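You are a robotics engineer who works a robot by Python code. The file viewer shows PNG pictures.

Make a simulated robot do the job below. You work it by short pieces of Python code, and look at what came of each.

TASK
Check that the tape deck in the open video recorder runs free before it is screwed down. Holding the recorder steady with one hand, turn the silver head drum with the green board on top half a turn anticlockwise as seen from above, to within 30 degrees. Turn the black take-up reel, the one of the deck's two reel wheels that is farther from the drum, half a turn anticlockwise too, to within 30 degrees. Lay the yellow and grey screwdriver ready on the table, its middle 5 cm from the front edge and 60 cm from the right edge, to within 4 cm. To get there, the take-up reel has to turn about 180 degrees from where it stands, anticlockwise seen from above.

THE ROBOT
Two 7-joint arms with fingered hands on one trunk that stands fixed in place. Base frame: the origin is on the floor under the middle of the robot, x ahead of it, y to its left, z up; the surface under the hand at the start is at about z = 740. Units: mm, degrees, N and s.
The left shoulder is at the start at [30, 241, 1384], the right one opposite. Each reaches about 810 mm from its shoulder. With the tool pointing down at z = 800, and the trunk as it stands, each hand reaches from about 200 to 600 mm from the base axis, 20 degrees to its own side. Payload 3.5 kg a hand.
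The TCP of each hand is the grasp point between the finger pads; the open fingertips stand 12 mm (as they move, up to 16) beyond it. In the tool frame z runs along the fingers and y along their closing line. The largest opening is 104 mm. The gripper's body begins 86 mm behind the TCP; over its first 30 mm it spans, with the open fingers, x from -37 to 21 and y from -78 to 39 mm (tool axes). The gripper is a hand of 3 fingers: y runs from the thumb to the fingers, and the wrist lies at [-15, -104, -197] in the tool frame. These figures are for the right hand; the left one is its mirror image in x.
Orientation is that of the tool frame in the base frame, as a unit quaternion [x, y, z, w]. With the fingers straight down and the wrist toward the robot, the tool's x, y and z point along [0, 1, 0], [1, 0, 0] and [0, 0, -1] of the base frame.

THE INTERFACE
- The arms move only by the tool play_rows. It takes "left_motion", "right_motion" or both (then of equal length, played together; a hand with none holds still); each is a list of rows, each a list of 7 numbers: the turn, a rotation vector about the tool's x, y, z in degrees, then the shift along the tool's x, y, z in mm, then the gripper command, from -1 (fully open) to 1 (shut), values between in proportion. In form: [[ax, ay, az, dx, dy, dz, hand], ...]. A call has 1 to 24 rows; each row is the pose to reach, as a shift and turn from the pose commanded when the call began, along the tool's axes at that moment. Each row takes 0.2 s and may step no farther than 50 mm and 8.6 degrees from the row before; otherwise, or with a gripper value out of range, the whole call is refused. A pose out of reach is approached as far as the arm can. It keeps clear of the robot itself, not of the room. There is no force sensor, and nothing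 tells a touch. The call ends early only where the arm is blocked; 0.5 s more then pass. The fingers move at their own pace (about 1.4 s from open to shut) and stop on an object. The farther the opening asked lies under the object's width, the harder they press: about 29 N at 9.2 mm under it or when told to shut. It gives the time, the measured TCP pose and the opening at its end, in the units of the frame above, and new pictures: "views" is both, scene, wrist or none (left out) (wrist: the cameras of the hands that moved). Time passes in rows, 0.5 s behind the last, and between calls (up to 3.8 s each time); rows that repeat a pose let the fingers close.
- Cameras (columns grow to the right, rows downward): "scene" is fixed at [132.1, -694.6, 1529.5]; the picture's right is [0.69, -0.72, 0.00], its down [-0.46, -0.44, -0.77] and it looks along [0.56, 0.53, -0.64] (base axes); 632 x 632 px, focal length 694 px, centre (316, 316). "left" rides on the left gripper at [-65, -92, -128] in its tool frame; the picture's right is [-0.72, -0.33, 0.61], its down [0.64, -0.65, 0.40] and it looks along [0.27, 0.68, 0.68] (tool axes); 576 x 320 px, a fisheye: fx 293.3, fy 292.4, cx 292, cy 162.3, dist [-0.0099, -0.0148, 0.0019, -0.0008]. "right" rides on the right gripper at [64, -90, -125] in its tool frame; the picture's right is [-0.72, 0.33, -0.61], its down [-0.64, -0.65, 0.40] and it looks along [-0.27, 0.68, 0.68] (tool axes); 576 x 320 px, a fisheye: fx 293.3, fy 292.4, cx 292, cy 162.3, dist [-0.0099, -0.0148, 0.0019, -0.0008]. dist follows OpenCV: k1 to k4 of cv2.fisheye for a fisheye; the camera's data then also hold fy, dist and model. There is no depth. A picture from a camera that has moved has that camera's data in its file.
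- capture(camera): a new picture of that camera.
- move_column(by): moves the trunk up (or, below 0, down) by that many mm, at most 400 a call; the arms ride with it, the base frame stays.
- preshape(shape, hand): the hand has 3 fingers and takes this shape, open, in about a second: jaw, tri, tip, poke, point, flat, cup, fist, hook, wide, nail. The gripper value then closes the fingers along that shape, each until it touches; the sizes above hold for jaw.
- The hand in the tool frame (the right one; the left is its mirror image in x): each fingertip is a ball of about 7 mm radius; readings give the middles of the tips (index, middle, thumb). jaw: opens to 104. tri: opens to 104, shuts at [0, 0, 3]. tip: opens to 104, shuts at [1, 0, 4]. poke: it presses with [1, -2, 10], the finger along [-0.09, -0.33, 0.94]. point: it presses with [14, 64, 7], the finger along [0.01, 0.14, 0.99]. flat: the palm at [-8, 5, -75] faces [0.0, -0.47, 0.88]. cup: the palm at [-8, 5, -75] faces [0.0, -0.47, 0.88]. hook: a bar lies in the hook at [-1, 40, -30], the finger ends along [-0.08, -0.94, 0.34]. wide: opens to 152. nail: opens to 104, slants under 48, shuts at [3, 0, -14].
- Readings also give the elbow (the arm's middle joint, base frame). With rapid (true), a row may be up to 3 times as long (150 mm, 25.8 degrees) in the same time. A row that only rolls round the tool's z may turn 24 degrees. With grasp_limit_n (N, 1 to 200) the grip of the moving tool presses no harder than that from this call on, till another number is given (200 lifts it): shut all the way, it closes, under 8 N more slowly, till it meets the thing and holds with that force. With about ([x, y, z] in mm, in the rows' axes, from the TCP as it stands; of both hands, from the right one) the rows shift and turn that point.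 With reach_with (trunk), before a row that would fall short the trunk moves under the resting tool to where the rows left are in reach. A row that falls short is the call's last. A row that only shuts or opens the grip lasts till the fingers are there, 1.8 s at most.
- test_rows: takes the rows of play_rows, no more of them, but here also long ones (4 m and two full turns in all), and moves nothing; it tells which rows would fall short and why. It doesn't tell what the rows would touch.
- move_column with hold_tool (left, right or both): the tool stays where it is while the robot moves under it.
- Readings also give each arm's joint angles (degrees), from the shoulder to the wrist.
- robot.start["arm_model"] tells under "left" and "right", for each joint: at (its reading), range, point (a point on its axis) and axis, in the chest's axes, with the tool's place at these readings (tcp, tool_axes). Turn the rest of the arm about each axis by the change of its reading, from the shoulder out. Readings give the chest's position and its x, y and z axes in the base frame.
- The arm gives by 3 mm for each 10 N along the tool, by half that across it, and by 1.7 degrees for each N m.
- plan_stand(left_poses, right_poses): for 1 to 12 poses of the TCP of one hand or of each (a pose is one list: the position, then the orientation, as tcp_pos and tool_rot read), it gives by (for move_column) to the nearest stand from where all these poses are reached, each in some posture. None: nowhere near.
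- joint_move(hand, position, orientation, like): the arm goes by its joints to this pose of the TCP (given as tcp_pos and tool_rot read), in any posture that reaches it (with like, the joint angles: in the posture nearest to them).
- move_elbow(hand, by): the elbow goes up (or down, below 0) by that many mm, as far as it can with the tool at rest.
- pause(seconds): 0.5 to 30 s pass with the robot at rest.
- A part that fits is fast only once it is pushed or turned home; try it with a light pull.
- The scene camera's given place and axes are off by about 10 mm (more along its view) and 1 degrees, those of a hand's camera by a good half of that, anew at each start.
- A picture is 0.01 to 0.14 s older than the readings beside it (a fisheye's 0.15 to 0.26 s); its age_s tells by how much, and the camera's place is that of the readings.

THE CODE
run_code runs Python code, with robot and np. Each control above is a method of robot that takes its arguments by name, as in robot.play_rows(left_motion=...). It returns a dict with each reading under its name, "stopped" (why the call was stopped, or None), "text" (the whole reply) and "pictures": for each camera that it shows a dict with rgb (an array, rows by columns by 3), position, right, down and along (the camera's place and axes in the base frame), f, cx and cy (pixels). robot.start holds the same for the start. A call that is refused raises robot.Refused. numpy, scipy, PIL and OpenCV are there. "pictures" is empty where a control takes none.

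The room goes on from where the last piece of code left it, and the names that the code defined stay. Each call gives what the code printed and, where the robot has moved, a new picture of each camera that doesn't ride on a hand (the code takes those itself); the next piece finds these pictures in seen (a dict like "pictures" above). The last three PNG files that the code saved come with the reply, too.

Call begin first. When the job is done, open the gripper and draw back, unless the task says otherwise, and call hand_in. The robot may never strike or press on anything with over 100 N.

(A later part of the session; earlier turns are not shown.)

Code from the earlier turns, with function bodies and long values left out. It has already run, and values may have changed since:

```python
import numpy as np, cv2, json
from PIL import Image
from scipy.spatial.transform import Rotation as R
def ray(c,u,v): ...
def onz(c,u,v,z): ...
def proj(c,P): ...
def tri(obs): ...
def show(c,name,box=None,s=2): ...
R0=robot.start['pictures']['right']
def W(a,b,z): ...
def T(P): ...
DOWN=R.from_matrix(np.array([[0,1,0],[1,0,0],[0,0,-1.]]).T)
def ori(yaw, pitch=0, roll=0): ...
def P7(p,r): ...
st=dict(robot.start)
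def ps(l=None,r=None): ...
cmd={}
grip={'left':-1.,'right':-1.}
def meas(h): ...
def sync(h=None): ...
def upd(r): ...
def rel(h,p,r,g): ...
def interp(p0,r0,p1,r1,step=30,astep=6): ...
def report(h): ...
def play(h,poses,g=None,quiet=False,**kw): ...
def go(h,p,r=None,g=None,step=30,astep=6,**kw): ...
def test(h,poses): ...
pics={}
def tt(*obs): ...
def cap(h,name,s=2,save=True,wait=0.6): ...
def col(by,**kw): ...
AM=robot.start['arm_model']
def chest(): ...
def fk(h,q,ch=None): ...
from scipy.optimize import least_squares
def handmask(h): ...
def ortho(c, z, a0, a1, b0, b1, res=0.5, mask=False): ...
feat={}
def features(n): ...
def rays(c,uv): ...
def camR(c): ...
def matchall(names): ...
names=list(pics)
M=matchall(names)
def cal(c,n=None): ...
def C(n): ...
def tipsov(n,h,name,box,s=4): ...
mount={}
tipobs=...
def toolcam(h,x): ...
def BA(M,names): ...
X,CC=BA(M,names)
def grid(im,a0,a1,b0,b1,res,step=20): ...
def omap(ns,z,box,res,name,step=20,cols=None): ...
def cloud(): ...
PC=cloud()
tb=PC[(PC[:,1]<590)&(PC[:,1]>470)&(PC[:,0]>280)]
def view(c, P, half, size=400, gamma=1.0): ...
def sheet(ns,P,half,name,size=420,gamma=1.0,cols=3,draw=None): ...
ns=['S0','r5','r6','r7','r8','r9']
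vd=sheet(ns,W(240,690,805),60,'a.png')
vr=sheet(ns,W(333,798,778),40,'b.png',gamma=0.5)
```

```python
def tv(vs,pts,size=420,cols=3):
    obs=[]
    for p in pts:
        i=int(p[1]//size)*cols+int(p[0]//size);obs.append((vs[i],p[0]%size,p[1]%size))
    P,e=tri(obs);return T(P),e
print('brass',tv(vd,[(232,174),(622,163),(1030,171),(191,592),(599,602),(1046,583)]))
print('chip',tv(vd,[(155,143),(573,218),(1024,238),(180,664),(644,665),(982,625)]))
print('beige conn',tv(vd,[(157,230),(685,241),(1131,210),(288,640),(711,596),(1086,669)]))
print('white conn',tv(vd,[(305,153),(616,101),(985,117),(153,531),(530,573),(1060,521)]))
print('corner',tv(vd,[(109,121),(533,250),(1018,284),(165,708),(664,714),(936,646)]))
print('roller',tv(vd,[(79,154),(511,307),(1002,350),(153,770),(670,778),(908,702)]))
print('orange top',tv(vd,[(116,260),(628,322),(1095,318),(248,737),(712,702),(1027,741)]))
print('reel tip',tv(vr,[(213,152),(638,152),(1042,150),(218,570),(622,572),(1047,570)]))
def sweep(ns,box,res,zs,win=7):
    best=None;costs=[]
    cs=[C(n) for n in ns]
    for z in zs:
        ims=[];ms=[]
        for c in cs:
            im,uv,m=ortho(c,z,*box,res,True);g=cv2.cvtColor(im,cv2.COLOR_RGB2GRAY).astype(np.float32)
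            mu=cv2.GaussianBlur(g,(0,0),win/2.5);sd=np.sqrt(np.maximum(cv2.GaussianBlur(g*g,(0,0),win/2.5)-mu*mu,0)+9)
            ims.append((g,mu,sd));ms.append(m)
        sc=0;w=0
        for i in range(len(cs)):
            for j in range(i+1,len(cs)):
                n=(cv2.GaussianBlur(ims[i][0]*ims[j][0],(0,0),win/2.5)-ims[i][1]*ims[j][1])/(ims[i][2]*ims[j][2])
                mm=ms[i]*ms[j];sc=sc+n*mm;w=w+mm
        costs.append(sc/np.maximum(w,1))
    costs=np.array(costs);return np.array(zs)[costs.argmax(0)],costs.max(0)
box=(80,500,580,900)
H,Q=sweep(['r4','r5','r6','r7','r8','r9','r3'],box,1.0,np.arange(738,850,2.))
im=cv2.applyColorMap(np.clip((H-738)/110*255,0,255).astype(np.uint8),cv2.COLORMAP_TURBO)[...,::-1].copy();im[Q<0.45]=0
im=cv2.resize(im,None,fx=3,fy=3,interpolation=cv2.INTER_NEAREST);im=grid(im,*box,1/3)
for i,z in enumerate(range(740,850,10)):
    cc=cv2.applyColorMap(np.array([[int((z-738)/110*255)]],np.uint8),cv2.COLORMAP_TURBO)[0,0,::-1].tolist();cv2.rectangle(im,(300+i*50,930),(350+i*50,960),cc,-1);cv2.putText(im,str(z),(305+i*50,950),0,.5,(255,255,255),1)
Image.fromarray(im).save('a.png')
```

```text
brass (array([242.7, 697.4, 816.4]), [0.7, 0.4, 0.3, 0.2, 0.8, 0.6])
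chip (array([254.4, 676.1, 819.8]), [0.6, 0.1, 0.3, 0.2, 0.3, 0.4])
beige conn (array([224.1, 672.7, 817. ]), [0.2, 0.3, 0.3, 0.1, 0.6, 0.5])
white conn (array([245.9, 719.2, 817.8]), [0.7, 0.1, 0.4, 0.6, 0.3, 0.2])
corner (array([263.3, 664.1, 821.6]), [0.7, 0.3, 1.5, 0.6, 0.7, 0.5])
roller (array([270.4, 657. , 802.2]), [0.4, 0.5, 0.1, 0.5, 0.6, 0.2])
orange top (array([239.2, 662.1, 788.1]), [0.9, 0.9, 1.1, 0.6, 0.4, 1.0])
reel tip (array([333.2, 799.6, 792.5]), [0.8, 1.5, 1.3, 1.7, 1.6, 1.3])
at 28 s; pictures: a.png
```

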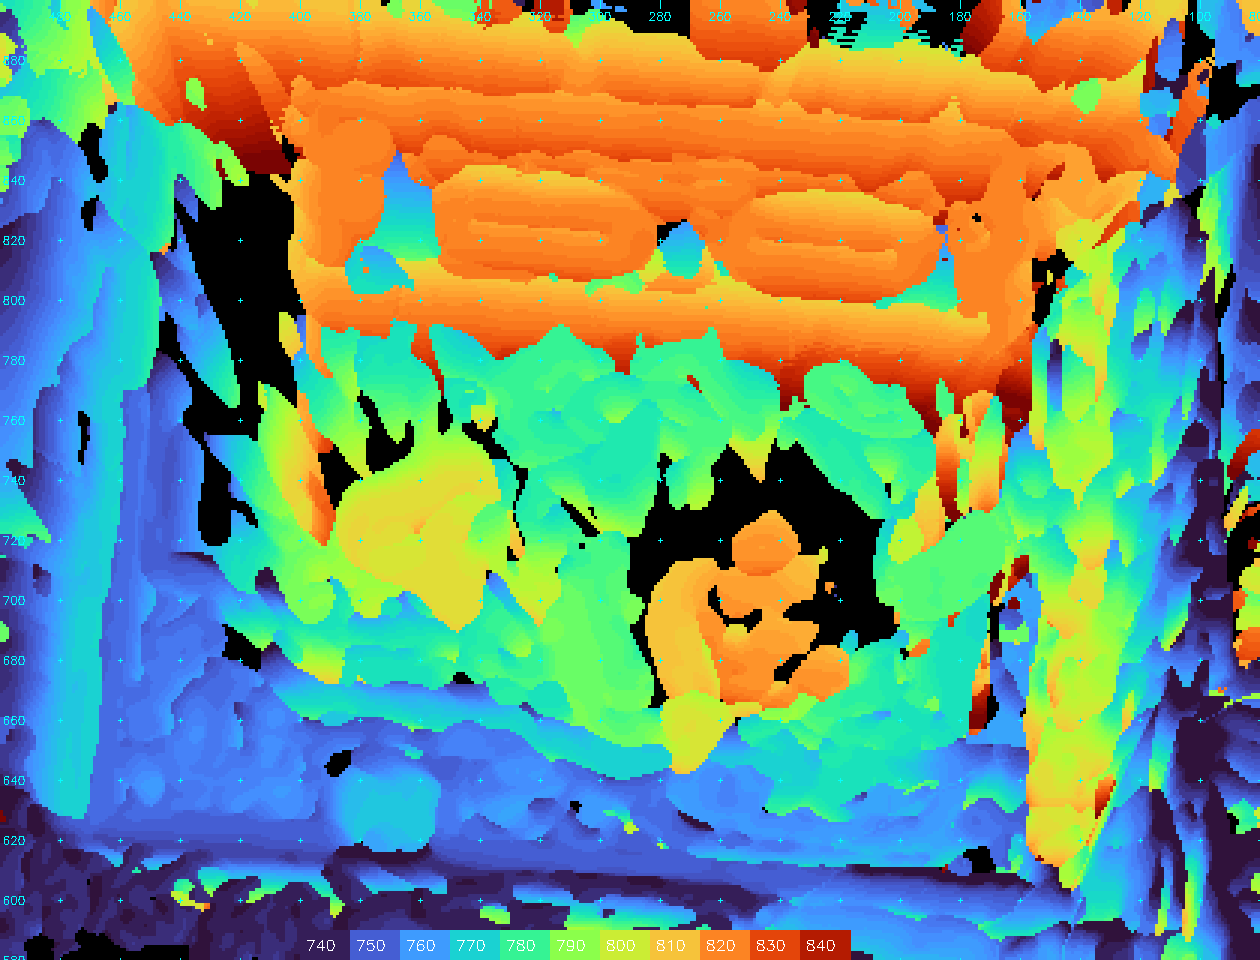

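```python
go('right',W(230,640,910),ori(-25,15))
go('left',W(500,480,920),ori(-20,15))
col(-90,hold_tool='both')
```

```text
right T [228.8 640.1 909.9] err(T) [-1.2  0.1 -0.1] aerr 0.3 open 103.3 q [ 57.4  41.4 -47.5 105.7  13.2 -88.2  66. ] elbowT [-107.6  491.8 1001.6]
left T [499.1 481.5 918.3] err(T) [-0.9  1.5 -1.7] aerr 0.2 open 103.8 q [ 63.6   1.3 -37.   70.7  17.3 -64.2  18. ] elbowT [401.8  77.4 989.2]
None chest [95.4, 0.8, 1064.1] [[0.9635, 0.0, -0.2676], [0.0, 1.0, 0.0], [0.2676, 0.0, 0.9635]] [-158.0, 596.0]
left T [500.2 479.4 920.1] err(T) [0. 0. 0.] aerr 0.0 open 103.8 q [ 74.2   1.8 -34.5  84.1  19.3 -81.4  20.3] elbowT [438.9 106.3 922.1]
right T [228.2 640.6 911.6] err(T) [0. 0. 0.] aerr 0.0 open 103.3 q [  70.2   43.4  -41.6  116.5   21.6 -103.    62.1] elbowT [-82.1 532.2 942.4]
at 33 s; pictures: scene
```

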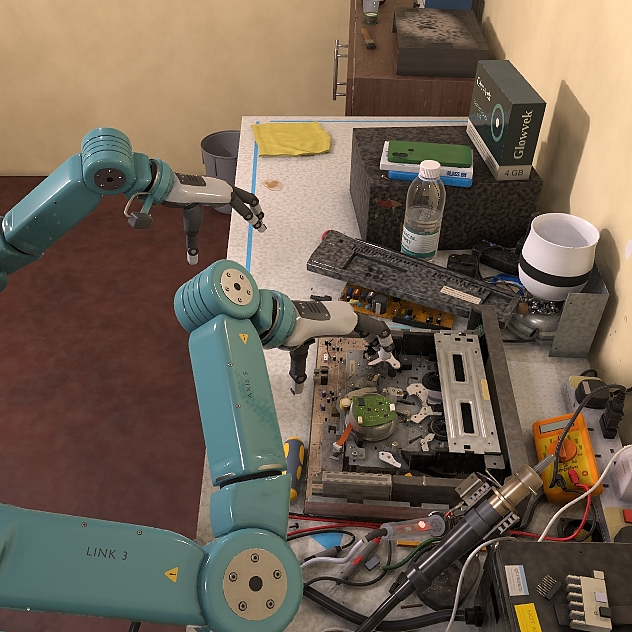

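```python
def dense(p,n=30):
    p=np.array(p,float)/2;return np.concatenate([np.linspace(p[i],p[i+1],n) for i in range(len(p)-1)])
def curve(n1,c1,n2,c2):
    D=dense(c2)
    for u in np.array(c1)/2:
        out=[tri([(C(n1),*u),(C(n2),*w)]) for w in D];P,e=min(out,key=lambda o:o[1][0]+(0 if 730<o[0][2]<1050 else 99));print(T(P),e)
print('grey');curve('r2b',[(440,242),(446,275),(443,305),(420,328),(400,355),(402,400),(395,435),(345,462),(290,498)],'S0',[(765,1062),(735,1072),(712,1098),(690,1115),(640,1118),(600,1128),(560,1165),(520,1200),(490,1212),(460,1190),(430,1130),(400,1092),(385,1082),(380,1105)])
print('hose');curve('r2b',[(437,280),(420,315),(385,355),(345,410),(322,470),(318,540),(385,570),(455,540),(462,420),(458,340),(445,290)],'r3',[(580,370),(565,405),(520,435),(440,475),(390,512),(350,560),(322,595),(340,630),(360,640)])
print('gun',tt((C('r2b'),208,3),(C('S0'),553,457)),tt((C('r2b'),217,130),(C('S0'),410,580)))
print('led',tt((C('r2b'),201,97.5),(C('r3'),291.5,159),(C('S0'),422,524)))
omap(['r2b'],740,(-260,520,400,900),0.65,'a.png',step=50)
```

```text
grey
[  2.9 675.3 893.6] [1.0, 1.0]
[ -6.6 652.9 888.8] [0.1, 0.1]
[-12.  634.4 868.5] [0.1, 0.1]
[ -0.1 616.7 847.1] [0.1, 0.1]
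[  9.7 595.5 823.5] [0.1, 0.1]
[ -1.9 559.9 792.7] [0.0, 0.0]
[ -4.5 528.2 759.2] [0.1, 0.1]
[ 38.7 495.3 737.1] [0.1, 0.1]
[ 89.4 454.  743.7] [0.0, 0.0]
hose
[-25.9 685.2 755.9] [0.3, 0.3]
[-18.1 653.2 730.3] [1.2, 1.2]
[ 15.1 601.8 761.2] [0.4, 0.4]
[ 46.7 544.4 773.1] [0.1, 0.1]
[ 61.7 487.  767.4] [0.1, 0.1]
[ 60.3 417.2 734.7] [2.4, 2.4]
[ 27.4 404.  742. ] [36.6, 36.6]
[ -4083.6  -2068.5 -13603.7] [1.7, 1.7]
[  48.9  547.  1047.7] [38.4, 38.4]
[-38.5 644.  738.3] [24.7, 24.7]
[-35.9 686.4 736.5] [6.2, 6.2]
gun (array([ 70.7, 866.8, 924.6]), [0.0, 0.0]) (array([ -8.8, 699.8, 808.1]), [11.2, 11.2])
led (array([ 35.7, 724.8, 853.7]), [0.8, 0.4, 0.5])
at 33 s; pictures: a.png
```

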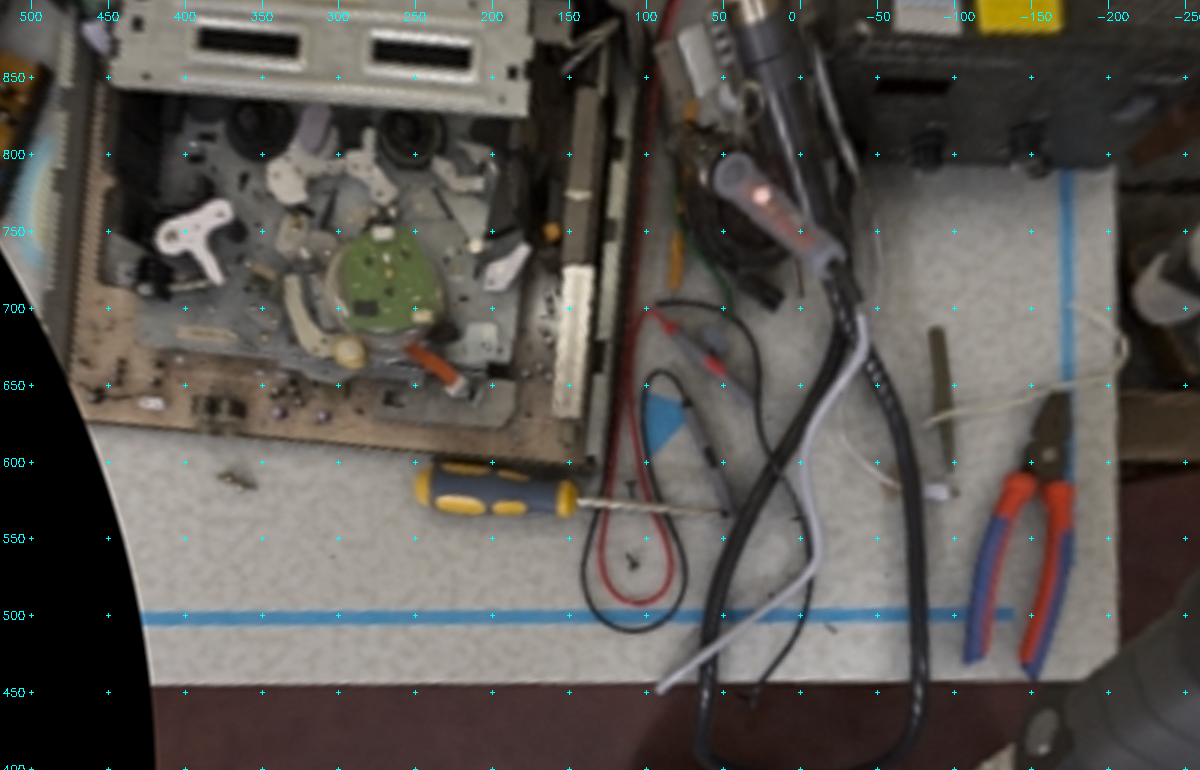

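```python
cap('left','l2')
go('left',W(540,540,880),ori(-35,10));cap('left','l3')
go('left',W(560,520,870),ori(-15,20));cap('left','l4')
```

```text
left T [541.6 539.9 878.8] err(T) [ 1.6 -0.1 -1.2] aerr 0.2 open 103.8 q [ 90.2  -3.7 -39.4  39.1  44.6 -59.1  -8.1] elbowT [ 433.   148.4 1001.6]
left T [561.7 520.8 869.5] err(T) [ 1.7  0.8 -0.5] aerr 0.4 open 103.8 q [ 78.4   5.2 -45.9  65.9  20.2 -58.8  28.6] elbowT [456.  107.6 940.1]
at 37 s; pictures: scene, l2.png, l3.png, l4.png
```

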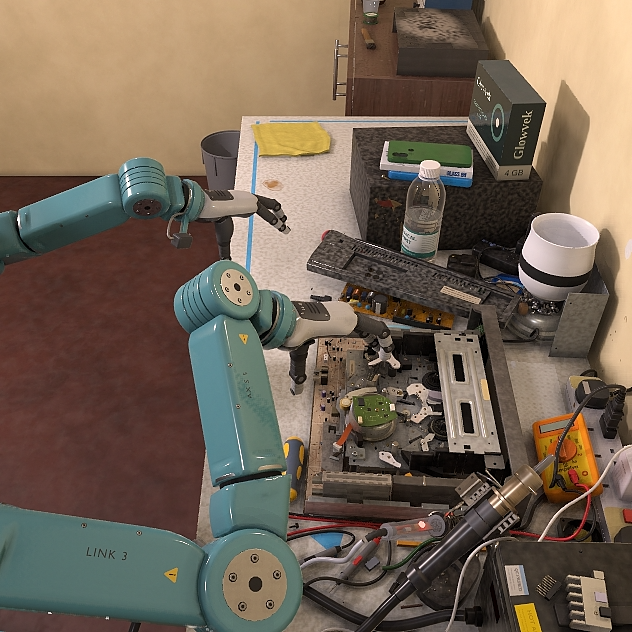

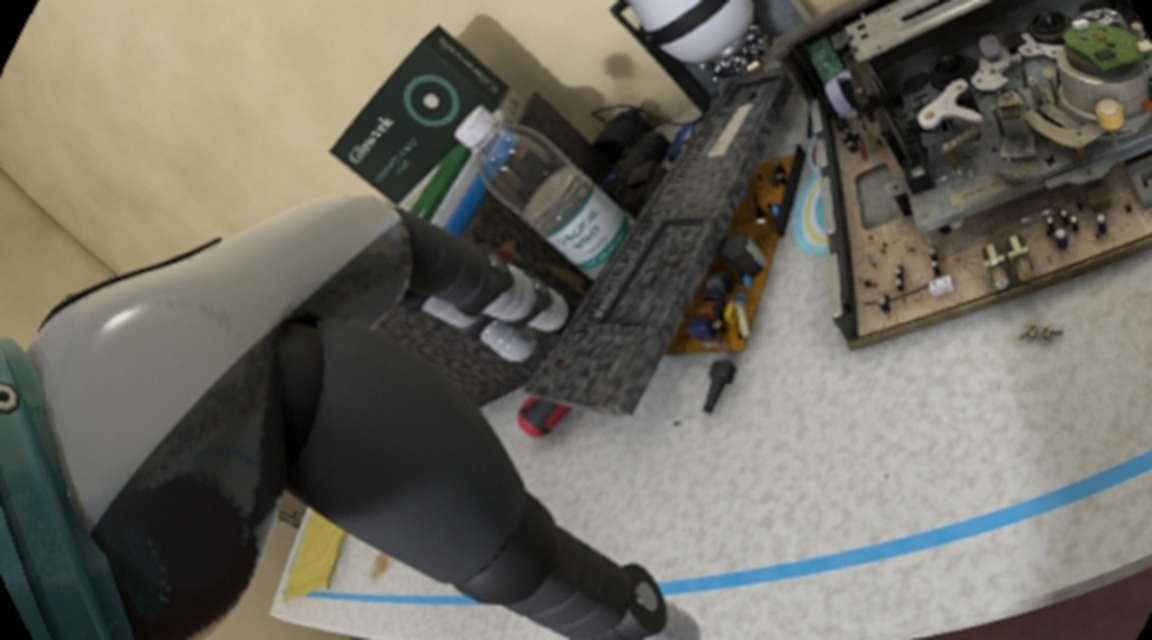

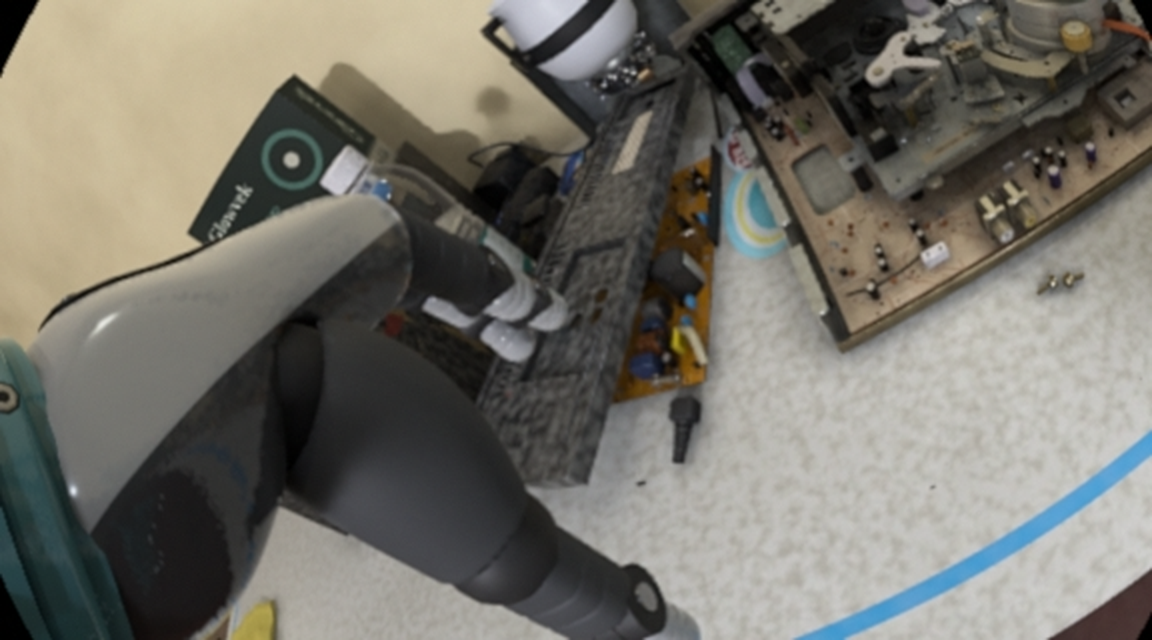

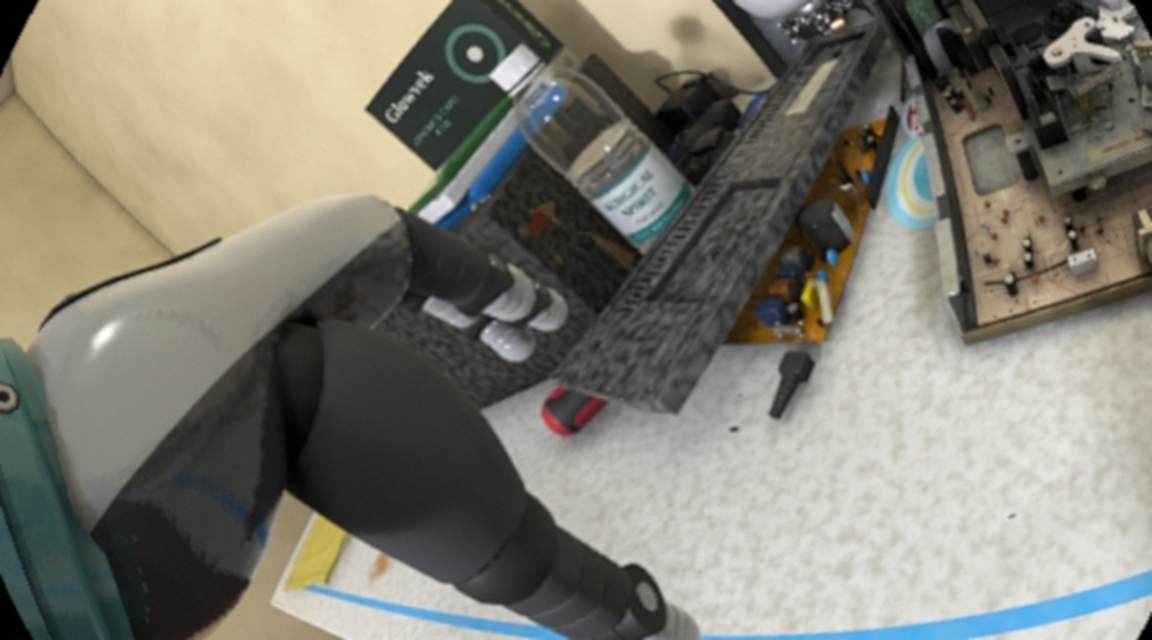

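```python
import warnings;warnings.filterwarnings('ignore')
names=list(pics)
for n in names:
    if n not in feat: features(n)
M=matchall(names);X,CC=BA(M,names)
vw=sheet(['S0','r6','r8','l2','l3','l4'],W(465,650,762),50,'a.png',gamma=0.8)
omap(['l3','r8'],771,(400,540,590,780),0.25,'b.png',step=10)
```

```text
median px 0.1158813409028403 tips [ 0.4  0.6 -1.3 -1.5  0.8 -2.2 -0.2  0.2  0.2 -0.9 -0.9  2.6]
[[0.75, 0.4, -20.01, 0.01, -0.5, 0.01], [1.41, -1.36, 3.5, -0.51, -0.26, -0.12], [-1.9, 4.96, -3.85, -0.25, 0.8, -0.53]]
pose corr rms [0.57, 0.52, 0.58, 0.07, 0.06, 0.06]
at 37 s; pictures: a.png, b.png
```

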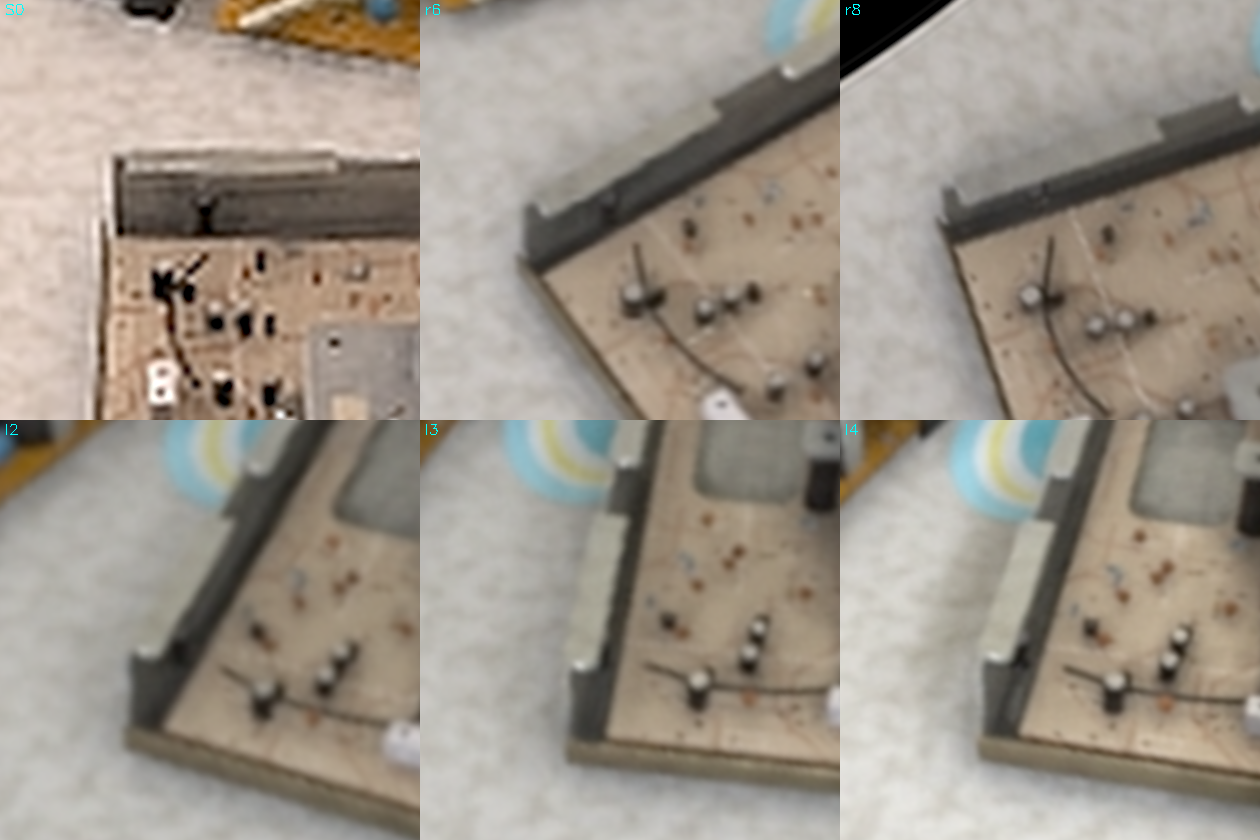

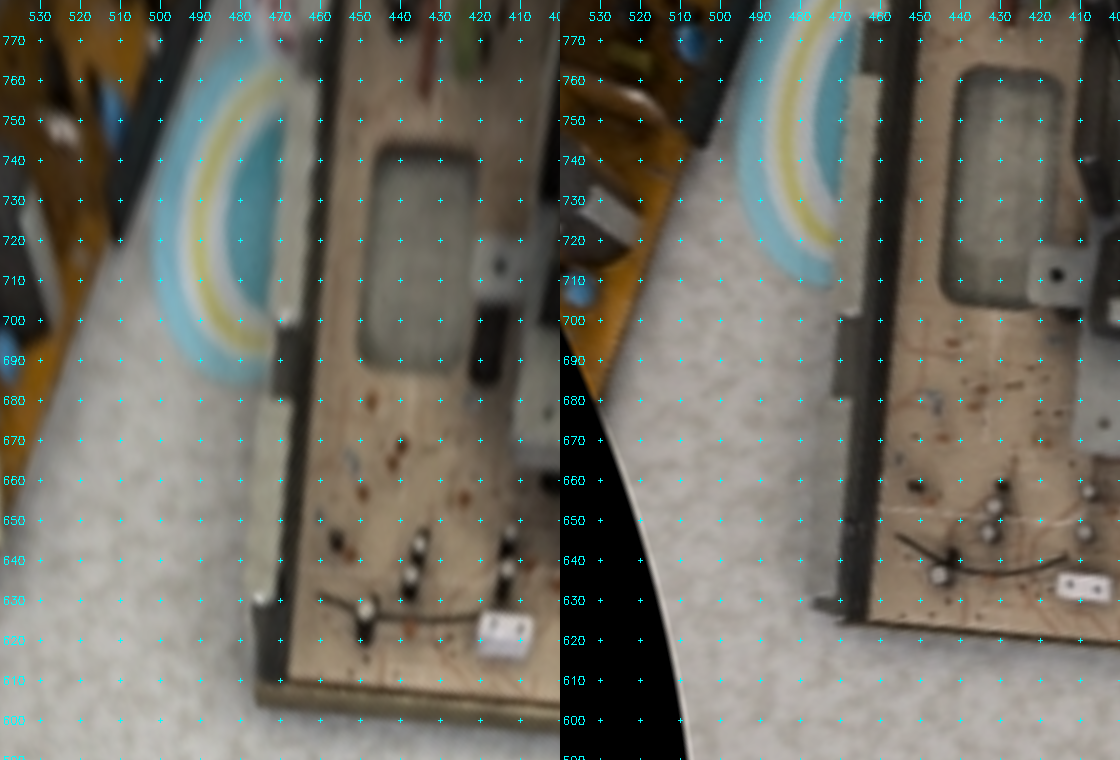

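```python
go('right',W(260,660,910),ori(-25,15))
def pre(h,s):
    r=upd(robot.preshape(shape=s,hand=h));grip[h]=-1.;print(s,r['stopped'],st[h+'_fingertips'],st[h+'_opening'])
outs=[]
for s in ['point','poke']:
    pre('right',s)
    c1=cap('right','tmp',save=False);c2=cap('scene','tmp',save=False,wait=0);del pics['tmp']
    p,r=meas('right')
    v=view(cal(c2),p+r.apply([0,10,-40]),100,576)
    outs.append(np.vstack([v['rgb'],c1['rgb']]))
Image.fromarray(np.hstack(outs)).save('a.png')
```

```text
right T [261.  659.7 906.5] err(T) [ 1.  -0.3 -3.5] aerr 0.2 open 103.3 q [ 73.3  38.4 -43.5 106.9  19.3 -99.4  59.6] elbowT [-53.4 528.6 941.6]
point None [[13.1, 62.8, 0.6], [-8.8, -6.8, -53.8], [19.3, 32.6, -27.1]] 0.3
poke None [[0.7, 5.1, 3.9], [-8.7, -3.0, -41.7], [10.6, 3.4, -39.0]] 0.3
at 43 s; pictures: scene, a.png
```

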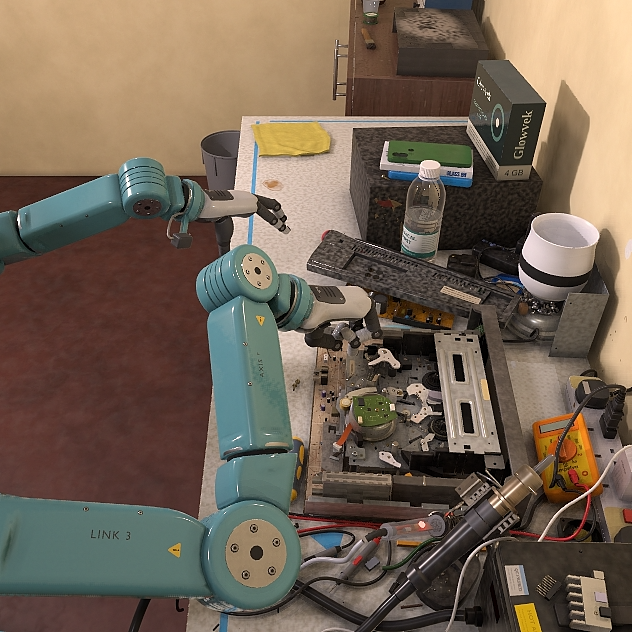

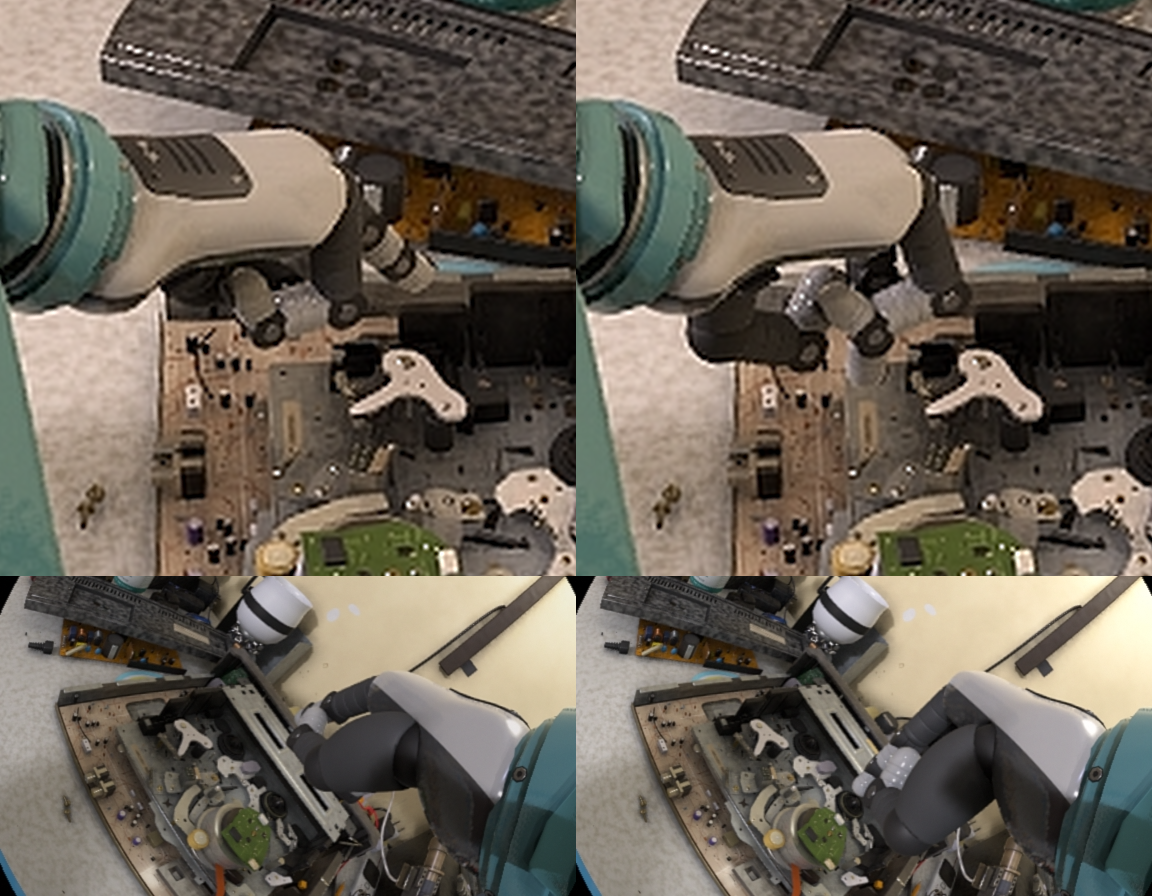

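```python
print(st['right_fingertips'])
omap(['r7','r8'],821,(280,420,760,880),0.25,'a.png',step=10)
omap(['r7','r8'],805,(290,410,680,780),0.22,'b.png',step=10)
omap(['r7','r8','r9','S0'],817,(200,290,650,740),0.2,'c.png',step=10,cols=2)
```

```text
[[2.4, 0.1, 3.3], [-8.9, -2.8, -46.9], [5.8, -3.2, -40.7]]
at 43 s; pictures: a.png, b.png, c.png
```

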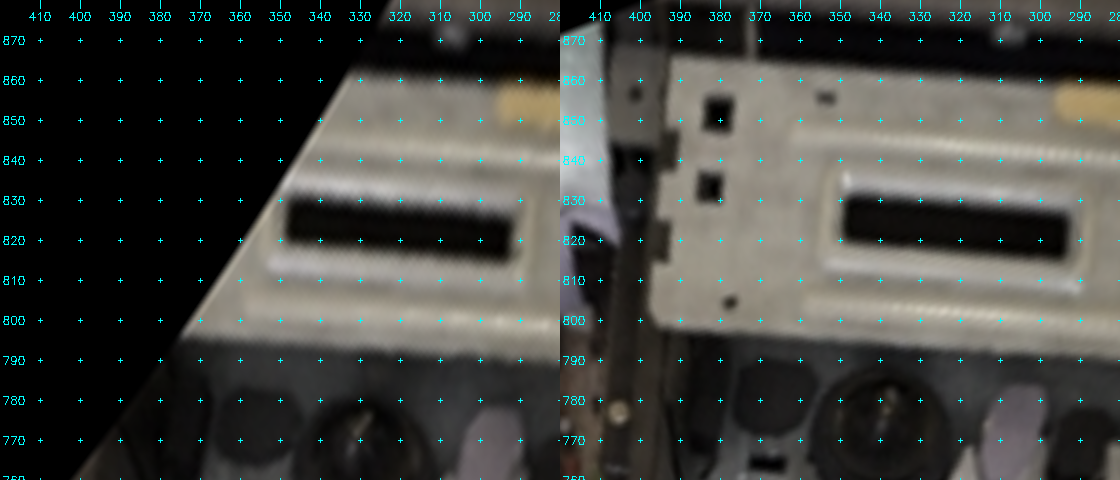

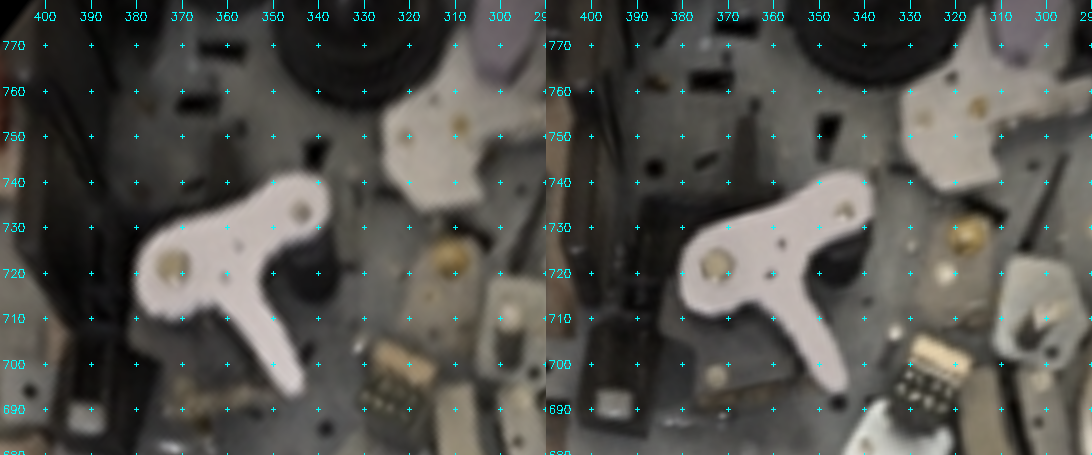

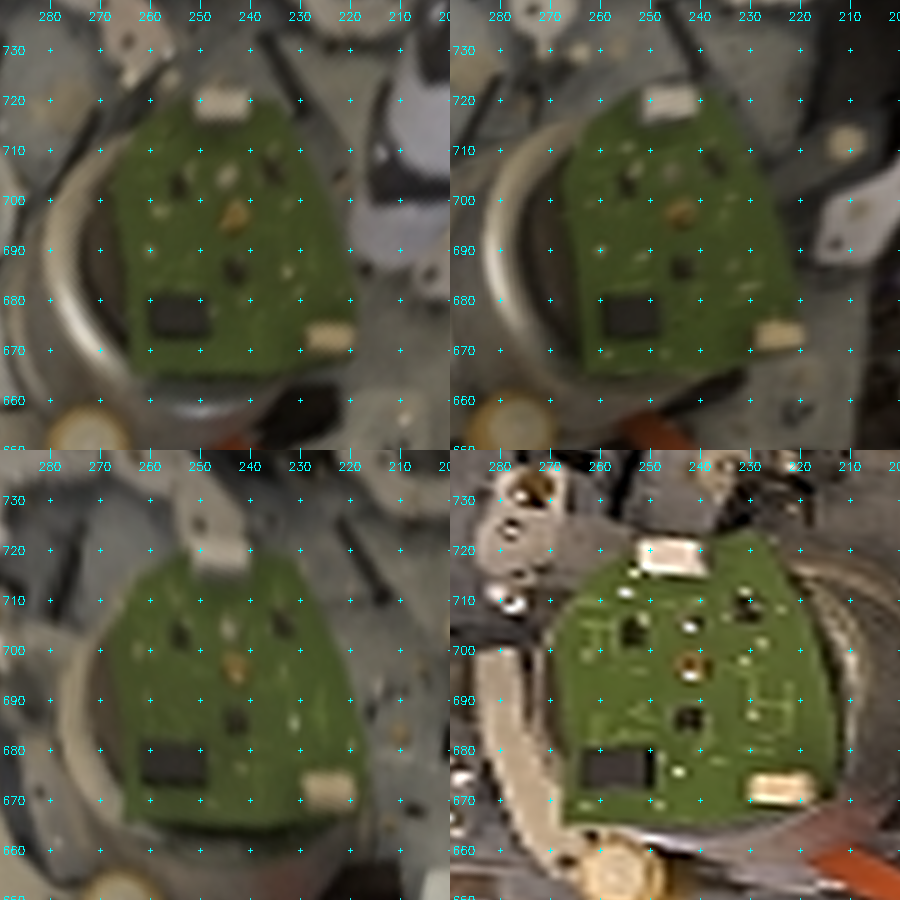

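```python
# scene as boxes (a0,a1,b0,b1,ztop) in table frame
BOX={'table':(-205,1400,456,1100,740),'base':(110,478,600,900,771),'rwall':(105,162,600,880,808),'deck':(178,412,650,880,784),
'lcas':(385,412,735,880,822),'lmotor':(380,405,690,740,800),'rcas':(148,185,720,870,822),'plateL':(290,400,791,865,822),'plateR':(150,290,781,860,822),'panel':(100,470,865,910,838),
'arm':(337,381,692,743,807),'drum':(212,280,660,726,823),'roller':(261,279,648,666,804),'ahead':(308,335,675,715,802),
'lid':(600,760,600,950,800),'pcb':(495,640,650,850,775),'sd':(145,252,565,600,772),'station':(-205,-20,790,1000,860)}
CAPS={'cable':([(36,725,854),(3,675,894),(-7,653,889),(-12,634,868),(0,617,847),(10,595,823),(-2,560,793),(-4,528,759)],10),'gun':([(-15,690,780),(71,867,925)],25),'hose':([(-26,685,756),(15,602,761),(47,544,773),(62,487,767)],8)}
def sdist(P,skip=()):
    P=np.atleast_2d(P);out={}
    for n,(a0,a1,b0,b1,z) in BOX.items():
        if n in skip: continue
        d=np.stack([np.maximum(a0-P[:,0],P[:,0]-a1),np.maximum(b0-P[:,1],P[:,1]-b1),P[:,2]-z],1)
        out[n]=np.linalg.norm(np.maximum(d,0),axis=1)+np.minimum(d.max(1),0)
    for n,(pl,rad) in CAPS.items():
        Q=np.concatenate([np.linspace(pl[i],pl[i+1],12) for i in range(len(pl)-1)])
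        out[n]=np.linalg.norm(P[:,None]-Q[None],axis=2).min(1)-rad
    return out
def seg(p,q,r0,r1,n=5): return [(*x,) for x in np.linspace([*p,r0],[*q,r1],n)]
def handsph(shape,h='right'):
    S=seg([-15,-104,-197],[-15,-70,-154],52,48,3)+seg([-10,-50,-128],[-5,5,-88],30,22,4)+seg([30,-95,-150],[64,-90,-130],20,24,3)
    if shape=='point': S+=seg([10,20,-80],[13,52,-45],11,9)+seg([13,52,-45],[14,63,0],9,7)+seg([-10,20,-80],[-10,32,-35],11,9)+seg([-10,32,-35],[-9,5,-25],9,8)+seg([10,-35,-100],[20,0,-45],17,11)+seg([20,0,-45],[19,33,-27],10,8)
    if shape=='poke': S+=seg([10,20,-80],[6,26,-38],11,9)+seg([6,26,-38],[2,0,3],9,7)+seg([-10,20,-80],[-10,32,-35],11,9)+seg([-10,32,-35],[-9,5,-22],9,8)+seg([5,-35,-100],[10,-42,-50],17,12)+seg([10,-42,-50],[6,-3,-41],11,8)
    if shape=='fist': S+=seg([10,20,-80],[10,32,-35],11,9)+seg([10,32,-35],[8,5,-22],9,9)+seg([-10,20,-80],[-10,32,-35],11,9)+seg([-10,32,-35],[-9,5,-22],9,9)+seg([5,-35,-100],[12,-40,-50],17,12)+seg([12,-40,-50],[12,5,-25],11,10)
    if isinstance(shape,(int,float)):
        w=shape/2+7
        for x in(7,-11): S+=seg([x,20,-80],[x,28+w*.45,-40],11,9)+seg([x,28+w*.45,-40],[x,w,4],9,7)
        S+=seg([0,-35,-100],[0,-22-w*.55,-45],17,11)+seg([0,-22-w*.55,-45],[0,-w,3],10,7)
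    S=np.array(S)
    if h=='left': S[:,0]*=-1
    return S
def hclear(p,r,shape,h='right',skip=(),n=3):
    S=handsph(shape,h);P=T(p+r.apply(S[:,:3]));d=sdist(P,skip)
    return sorted([(round(float((v-S[:,3]).min())),k) for k,v in d.items()])[:n]
def armsph(h,q,ch=None):
    _,_,pts=fk(h,q,ch);return np.array(seg(pts[2],pts[3],55,68,5)+seg(pts[3],pts[5],68,55,7))
def aclear(h,q=None,ch=None):
    S=armsph(h,st[h+'_joint angles'] if q is None else q,ch);d=sdist(T(S[:,:3]))
    return sorted([(round(float((v-S[:,3]).min())),k) for k,v in d.items()])[:2]
def ik(h,p,r,q0=None,ch=None,w=0.02):
    q0=np.array(st[h+'_joint angles'] if q0 is None else q0,float);rg=np.array(AM[h]['range'])+[2,-2]
    def f(q):
        pp,rr,_=fk(h,q,ch);return np.r_[pp-p,3*(r.inv()*rr).as_rotvec(degrees=True),w*(q-q0)]
    s=least_squares(f,np.clip(q0,rg[:,0]+.1,rg[:,1]-.1),bounds=(rg[:,0],rg[:,1]));return s.x,float(np.linalg.norm(s.fun[:6]))
def chest_at(d):
    x=np.polyval(np.polyfit([0,80,230,320],[10.6,21.8,61.5,95.4],2),d);t=np.polyval(np.polyfit([0,80,230,320],[1.66,3.54,9.86,15.52],2),d)
    return np.array([x,0,1384.1-d]),R.from_euler('y',t,degrees=True).as_matrix()
wd=W(-np.sin(np.radians(4.2)),np.cos(np.radians(4.2)),0);wn=W(np.cos(np.radians(4.2)),np.sin(np.radians(4.2)),0)
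def holdrot(phi,lean=0,skew=0):
    z=np.cos(np.radians(phi))*np.array([0,0,-1.])+np.sin(np.radians(phi))*wd;y=wn;x=np.cross(y,z)
    return R.from_euler('z',skew,degrees=True)*R.from_rotvec(wd*np.radians(lean))*R.from_matrix(np.stack([x,y,z],1))
HP=W(472.5,648,763)
for d in (320,370,400,440):
  for phi in (45,55,65):
    for sk in (0,-15):
        r=holdrot(phi,0,sk);q,e=ik('left',HP,r,ch=chest_at(d));print(d,phi,sk,round(e,1),q,hclear(HP,r,10,'left',skip=('base',),n=2),aclear('left',q,chest_at(d)))
```

```text
320 45 0 31.2 [ 85.9 -21.  -89.4  18.3  21.3 -35.4 131.4] [(-2, 'pcb'), (5, 'table')] [(95, 'table'), (135, 'base')]
320 45 -15 25.1 [ 85.5 -21.  -80.5  12.   30.8 -22.6 105. ] [(-2, 'pcb'), (5, 'table')] [(95, 'table'), (141, 'base')]
320 55 0 23.2 [ 83.2 -21.  -89.   17.    8.4 -30.1 146.8] [(-2, 'pcb'), (5, 'table')] [(73, 'table'), (128, 'base')]
320 55 -15 19.5 [ 80.5 -21.  -53.4  11.4   3.2 -14.9 108.6] [(-2, 'pcb'), (5, 'table')] [(74, 'table'), (136, 'base')]
320 65 0 20.8 [ 80.3 -21.  -88.5  15.3 -10.8 -26.1 168.3] [(-1, 'pcb'), (4, 'table')] [(49, 'table'), (124, 'base')]
320 65 -15 19.4 [ 76.5 -21.  -35.8  11.6 -28.6  -6.4 126.9] [(-2, 'pcb'), (4, 'table')] [(52, 'table'), (135, 'base')]
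370 45 0 6.1 [ 95.  -21.  -88.6  24.2  27.1 -45.8 127.7] [(-2, 'pcb'), (5, 'table')] [(95, 'table'), (113, 'base')]
370 45 -15 0.0 [ 85.5 -21.  -39.5  25.2   4.  -38.2  88.7] [(-2, 'pcb'), (5, 'table')] [(97, 'table'), (121, 'base')]
370 55 0 0.1 [ 80.3 -21.  -48.7  31.6 -16.2 -43.3 125.5] [(-2, 'pcb'), (5, 'table')] [(69, 'table'), (104, 'base')]
370 55 -15 0.0 [ 75.5 -19.6 -27.8  36.3  -4.5 -32.6  86.9] [(-2, 'pcb'), (5, 'table')] [(69, 'table'), (119, 'base')]
370 65 0 0.1 [ 72.3 -20.7 -38.8  36.7 -34.6 -35.3 133.8] [(-1, 'pcb'), (4, 'table')] [(38, 'table'), (102, 'base')]
370 65 -15 0.0 [ 69.6 -21.  -17.6  38.7  -5.9 -22.   81.5] [(-2, 'pcb'), (4, 'table')] [(39, 'table'), (118, 'base')]
400 45 0 0.0 [ 88.4 -21.  -51.6  36.2  -3.2 -58.  113.7] [(-2, 'pcb'), (5, 'table')] [(94, 'table'), (108, 'base')]
400 45 -15 0.0 [ 82.3 -18.7 -34.8  43.   -0.1 -50.4  85.5] [(-2, 'pcb'), (5, 'table')] [(92, 'table'), (121, 'base')]
400 55 0 0.0 [ 76.3 -20.9 -37.5  46.9 -21.4 -51.7 113.9] [(-2, 'pcb'), (5, 'table')] [(66, 'table'), (104, 'base')]
400 55 -15 0.0 [ 74.  -18.5 -27.3  50.2  -4.5 -42.7  84.4] [(-2, 'pcb'), (5, 'table')] [(69, 'table'), (119, 'base')]
400 65 0 0.0 [ 69.2 -21.  -32.5  51.  -32.2 -42.  120.2] [(-1, 'pcb'), (4, 'table')] [(38, 'table'), (102, 'base')]
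400 65 -15 0.0 [ 67.5 -21.  -17.8  52.7  -5.7 -32.   79.1] [(-2, 'pcb'), (4, 'table')] [(39, 'table'), (118, 'base')]
440 45 0 0.0 [ 86.9 -21.  -41.3  51.3 -10.6 -69.  105.6] [(-2, 'pcb'), (5, 'table')] [(82, 'table'), (108, 'base')]
440 45 -15 0.0 [ 83.4 -17.9 -33.1  56.4  -1.1 -61.6  83.7] [(-2, 'pcb'), (5, 'table')] [(84, 'table'), (121, 'base')]
440 55 0 0.0 [ 77.  -21.  -35.1  59.9 -21.  -61.3 107.1] [(-2, 'pcb'), (5, 'table')] [(57, 'table'), (104, 'base')]
440 55 -15 0.0 [ 75.4 -18.2 -27.4  62.9  -4.4 -53.4  83.2] [(-2, 'pcb'), (5, 'table')] [(61, 'table'), (119, 'base')]
440 65 0 0.0 [ 69.9 -21.  -31.9  64.1 -28.6 -51.1 112. ] [(-1, 'pcb'), (4, 'table')] [(35, 'table'), (102, 'base')]
440 65 -15 0.0 [ 68.2 -20.9 -19.7  65.9  -6.  -42.8  79.2] [(-2, 'pcb'), (4, 'table')] [(39, 'table'), (118, 'base')]
at 43 s; pictures: none, as the robot has not moved
```

```python
BOX['pcb']=(520,640,665,850,775)
def camat(h,p,r):
    t=toolcam(h,X);d=dict(t);d['position']=p+r.apply(t['position'])
    for k in('right','down','along'): d[k]=r.apply(t[k])
    return d
REEL=W(333,798,782);DRUM=W(244,692,816)
def viewsearch(tg,shape,N=6000,minel=35,maxel=62,clear=16,azr=(-45,45)):
    rng=np.random.default_rng(0);out=[];t=toolcam('right',X)
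    for i in range(N):
        r=ori(rng.uniform(-75,0),rng.uniform(-25,35),rng.uniform(-45,45))
        az=np.radians(rng.uniform(*azr));el=np.radians(rng.uniform(minel,maxel));D=rng.uniform(110,220)
        cp=tg+D*W(np.sin(az)*np.cos(el),-np.cos(az)*np.cos(el),np.sin(el));p=cp-r.apply(t['position'])
        u=proj(camat('right',p,r),tg)[0]
        if not(70<u[0]<240 and 55<u[1]<265): continue
        out.append((D,p,r,u,np.degrees(az),np.degrees(el)))
    out.sort(key=lambda o:o[0]);res=[]
    for o in out:
        c=hclear(o[1],o[2],shape)
        if c[0][0]<clear: continue
        q,e=ik('right',o[1],o[2])
        if e>1 or aclear('right',q)[0][0]<35: continue
        res.append(o);eu=(o[2]*DOWN.inv()).as_euler('ZYX',degrees=True)*[1,-1,1]
        print(len(res)-1,round(o[0]),T(o[1]),eu,o[3],'az %.0f el %.0f'%o[4:],c[:2],aclear('right',q)[0],q)
        if len(res)>7: break
    return res
VS=viewsearch(REEL,'point')
```

```text
0 121 [316.4 900.4 840.3] [ -6.5  32.8 -21.2] [ 96.6 255.2] az -12 el 48 [(19, 'panel'), (36, 'plateL')] (65, 'drum') [ 89.3  17.1 -60.   18.9  -1.9 -25.2  49.8]
1 121 [291.9 881.6 858.6] [-12.5  32.2 -38.8] [ 87.9 219.6] az 7 el 39 [(31, 'arm'), (32, 'panel')] (63, 'drum') [ 90.1  12.9 -69.8  22.4 -12.  -50.8  57.6]
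2 133 [299.8 881.8 839.8] [ -5.7  25.9 -30. ] [114.5 197.9] az -10 el 42 [(18, 'panel'), (33, 'plateL')] (76, 'drum') [ 87.   21.3 -60.8  34.2   0.9 -43.1  41.1]
3 141 [269.9 872.  838.7] [-25.8  28.5 -18.4] [100.4 208.2] az -5 el 47 [(18, 'panel'), (35, 'plateR')] (78, 'cable') [ 84.3  24.2 -58.3  43.2  -2.7 -58.1  57.3]
4 141 [241.8 849.8 854.8] [-27.9  21.9 -38.2] [ 89.5 120.7] az 3 el 42 [(25, 'panel'), (43, 'plateR')] (92, 'drum') [ 90.6  14.6 -65.4  29.5  -3.9 -72.3  48.2]
5 142 [266.  881.8 847.6] [-17.9  32.9 -19.3] [ 74.9 190. ] az -20 el 44 [(27, 'panel'), (40, 'drum')] (53, 'cable') [ 80.8  30.4 -57.   51.5  -4.6 -51.4  56.5]
6 143 [300.3 871.5 873.6] [ -2.9  28.7 -41.6] [ 82. 198.] az -3 el 40 [(48, 'arm'), (48, 'panel')] (84, 'drum') [ 87.5  22.3 -66.1  42.3  -7.7 -53.5  44.8]
7 148 [265.1 897.3 838.9] [ -5.5  20.9 -24.4] [ 77.2 125.2] az -38 el 49 [(19, 'panel'), (37, 'plateL')] (70, 'cable') [ 86.8  26.8 -54.6  35.8  15.4 -41.3  25. ]
at 43 s; pictures: none, as the robot has not moved
```

```python
print(tt((C('r6'),448/2,34/2),(C('r9'),620/2,103/2),(C('r5'),603/2,133/2),(C('S0'),494,305)))
def pathcheck(h,poses,shape,skip=()):
    q=np.array(st[h+'_joint angles']);wh=(999,'');wa=(999,'');we=0
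    for p,r in poses:
        wh=min(wh,hclear(p,r,shape,h,skip)[0]);q,e=ik(h,p,r,q);we=max(we,e);wa=min(wa,aclear(h,q)[0])
    print('hand',wh,'arm',wa,'ikerr %.1f'%we,q)
pA=W(270,760,930);rA=ori(-15,20,-20);pB=W(285,850,888);rB=ori(-12,22,-35)
path=interp(*cmd['right'],pA,rA)+interp(pA,rA,pB,rB)
pathcheck('right',path,'point');print(proj(camat('right',pB,rB),REEL),T(camat('right',pB,rB)['position']))
print(test('right',[(pA,rA),(pB,rB)]))
```

```text
(array([471.4, 911.4, 812.2]), [4.4, 5.3, 2.4, 2.3])
hand (59, 'panel') arm (59, 'cable') ikerr 0.0 [ 89.4  22.9 -61.1  47.4   1.4 -65.9  37.4]
[[ 87.4 184.7]] [330.8 673.5 917.4]
every row is in reach
right fingertips at the last pose, as now bent (base frame): [[804.0, -399.0, 882.0], [788.0, -376.0, 925.0], [795.0, -369.0, 912.0]]
at 43 s; pictures: scene
```

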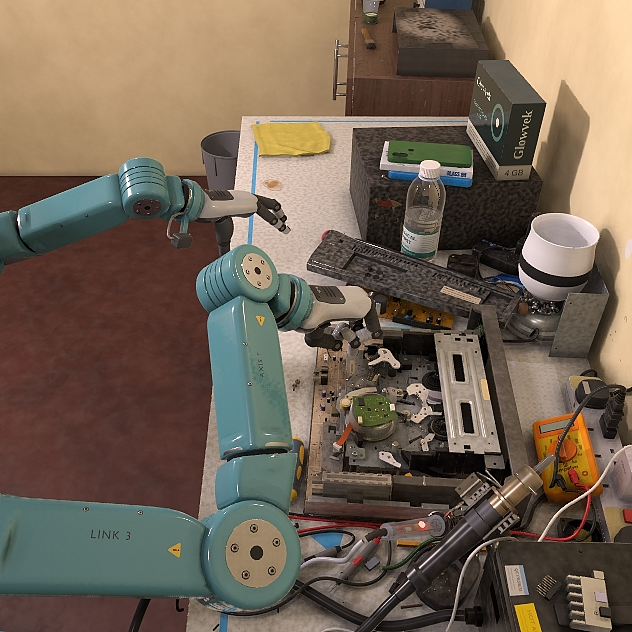

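```python
pre('right','point')
go('right',pA,rA);cap('right','r10');print(st['right_fingertips'])
go('right',pB,rB,step=20);cap('right','r11')
```

```text
point None [[14.4, 66.0, -1.3], [-10.0, -7.3, -54.8], [19.0, 32.6, -28.3]] 0.3
right T [271.5 760.4 927.7] err(T) [ 1.5  0.4 -2.3] aerr 0.4 open 95.8 q [ 83.6  34.8 -51.7  83.8  12.1 -86.8  40.3] elbowT [-21.4 536.1 977.9]
[[14.1, 63.7, 0.2], [-10.0, -7.0, -57.6], [16.5, 31.4, -28.0]]
right T [285.  850.3 885.5] err(T) [ 0.   0.3 -2.5] aerr 0.5 open 95.8 q [ 89.2  22.7 -61.1  47.    1.1 -66.   37.7] elbowT [ 43.1 514.1 989.7]
at 48 s; pictures: scene, r10.png, r11.png
```

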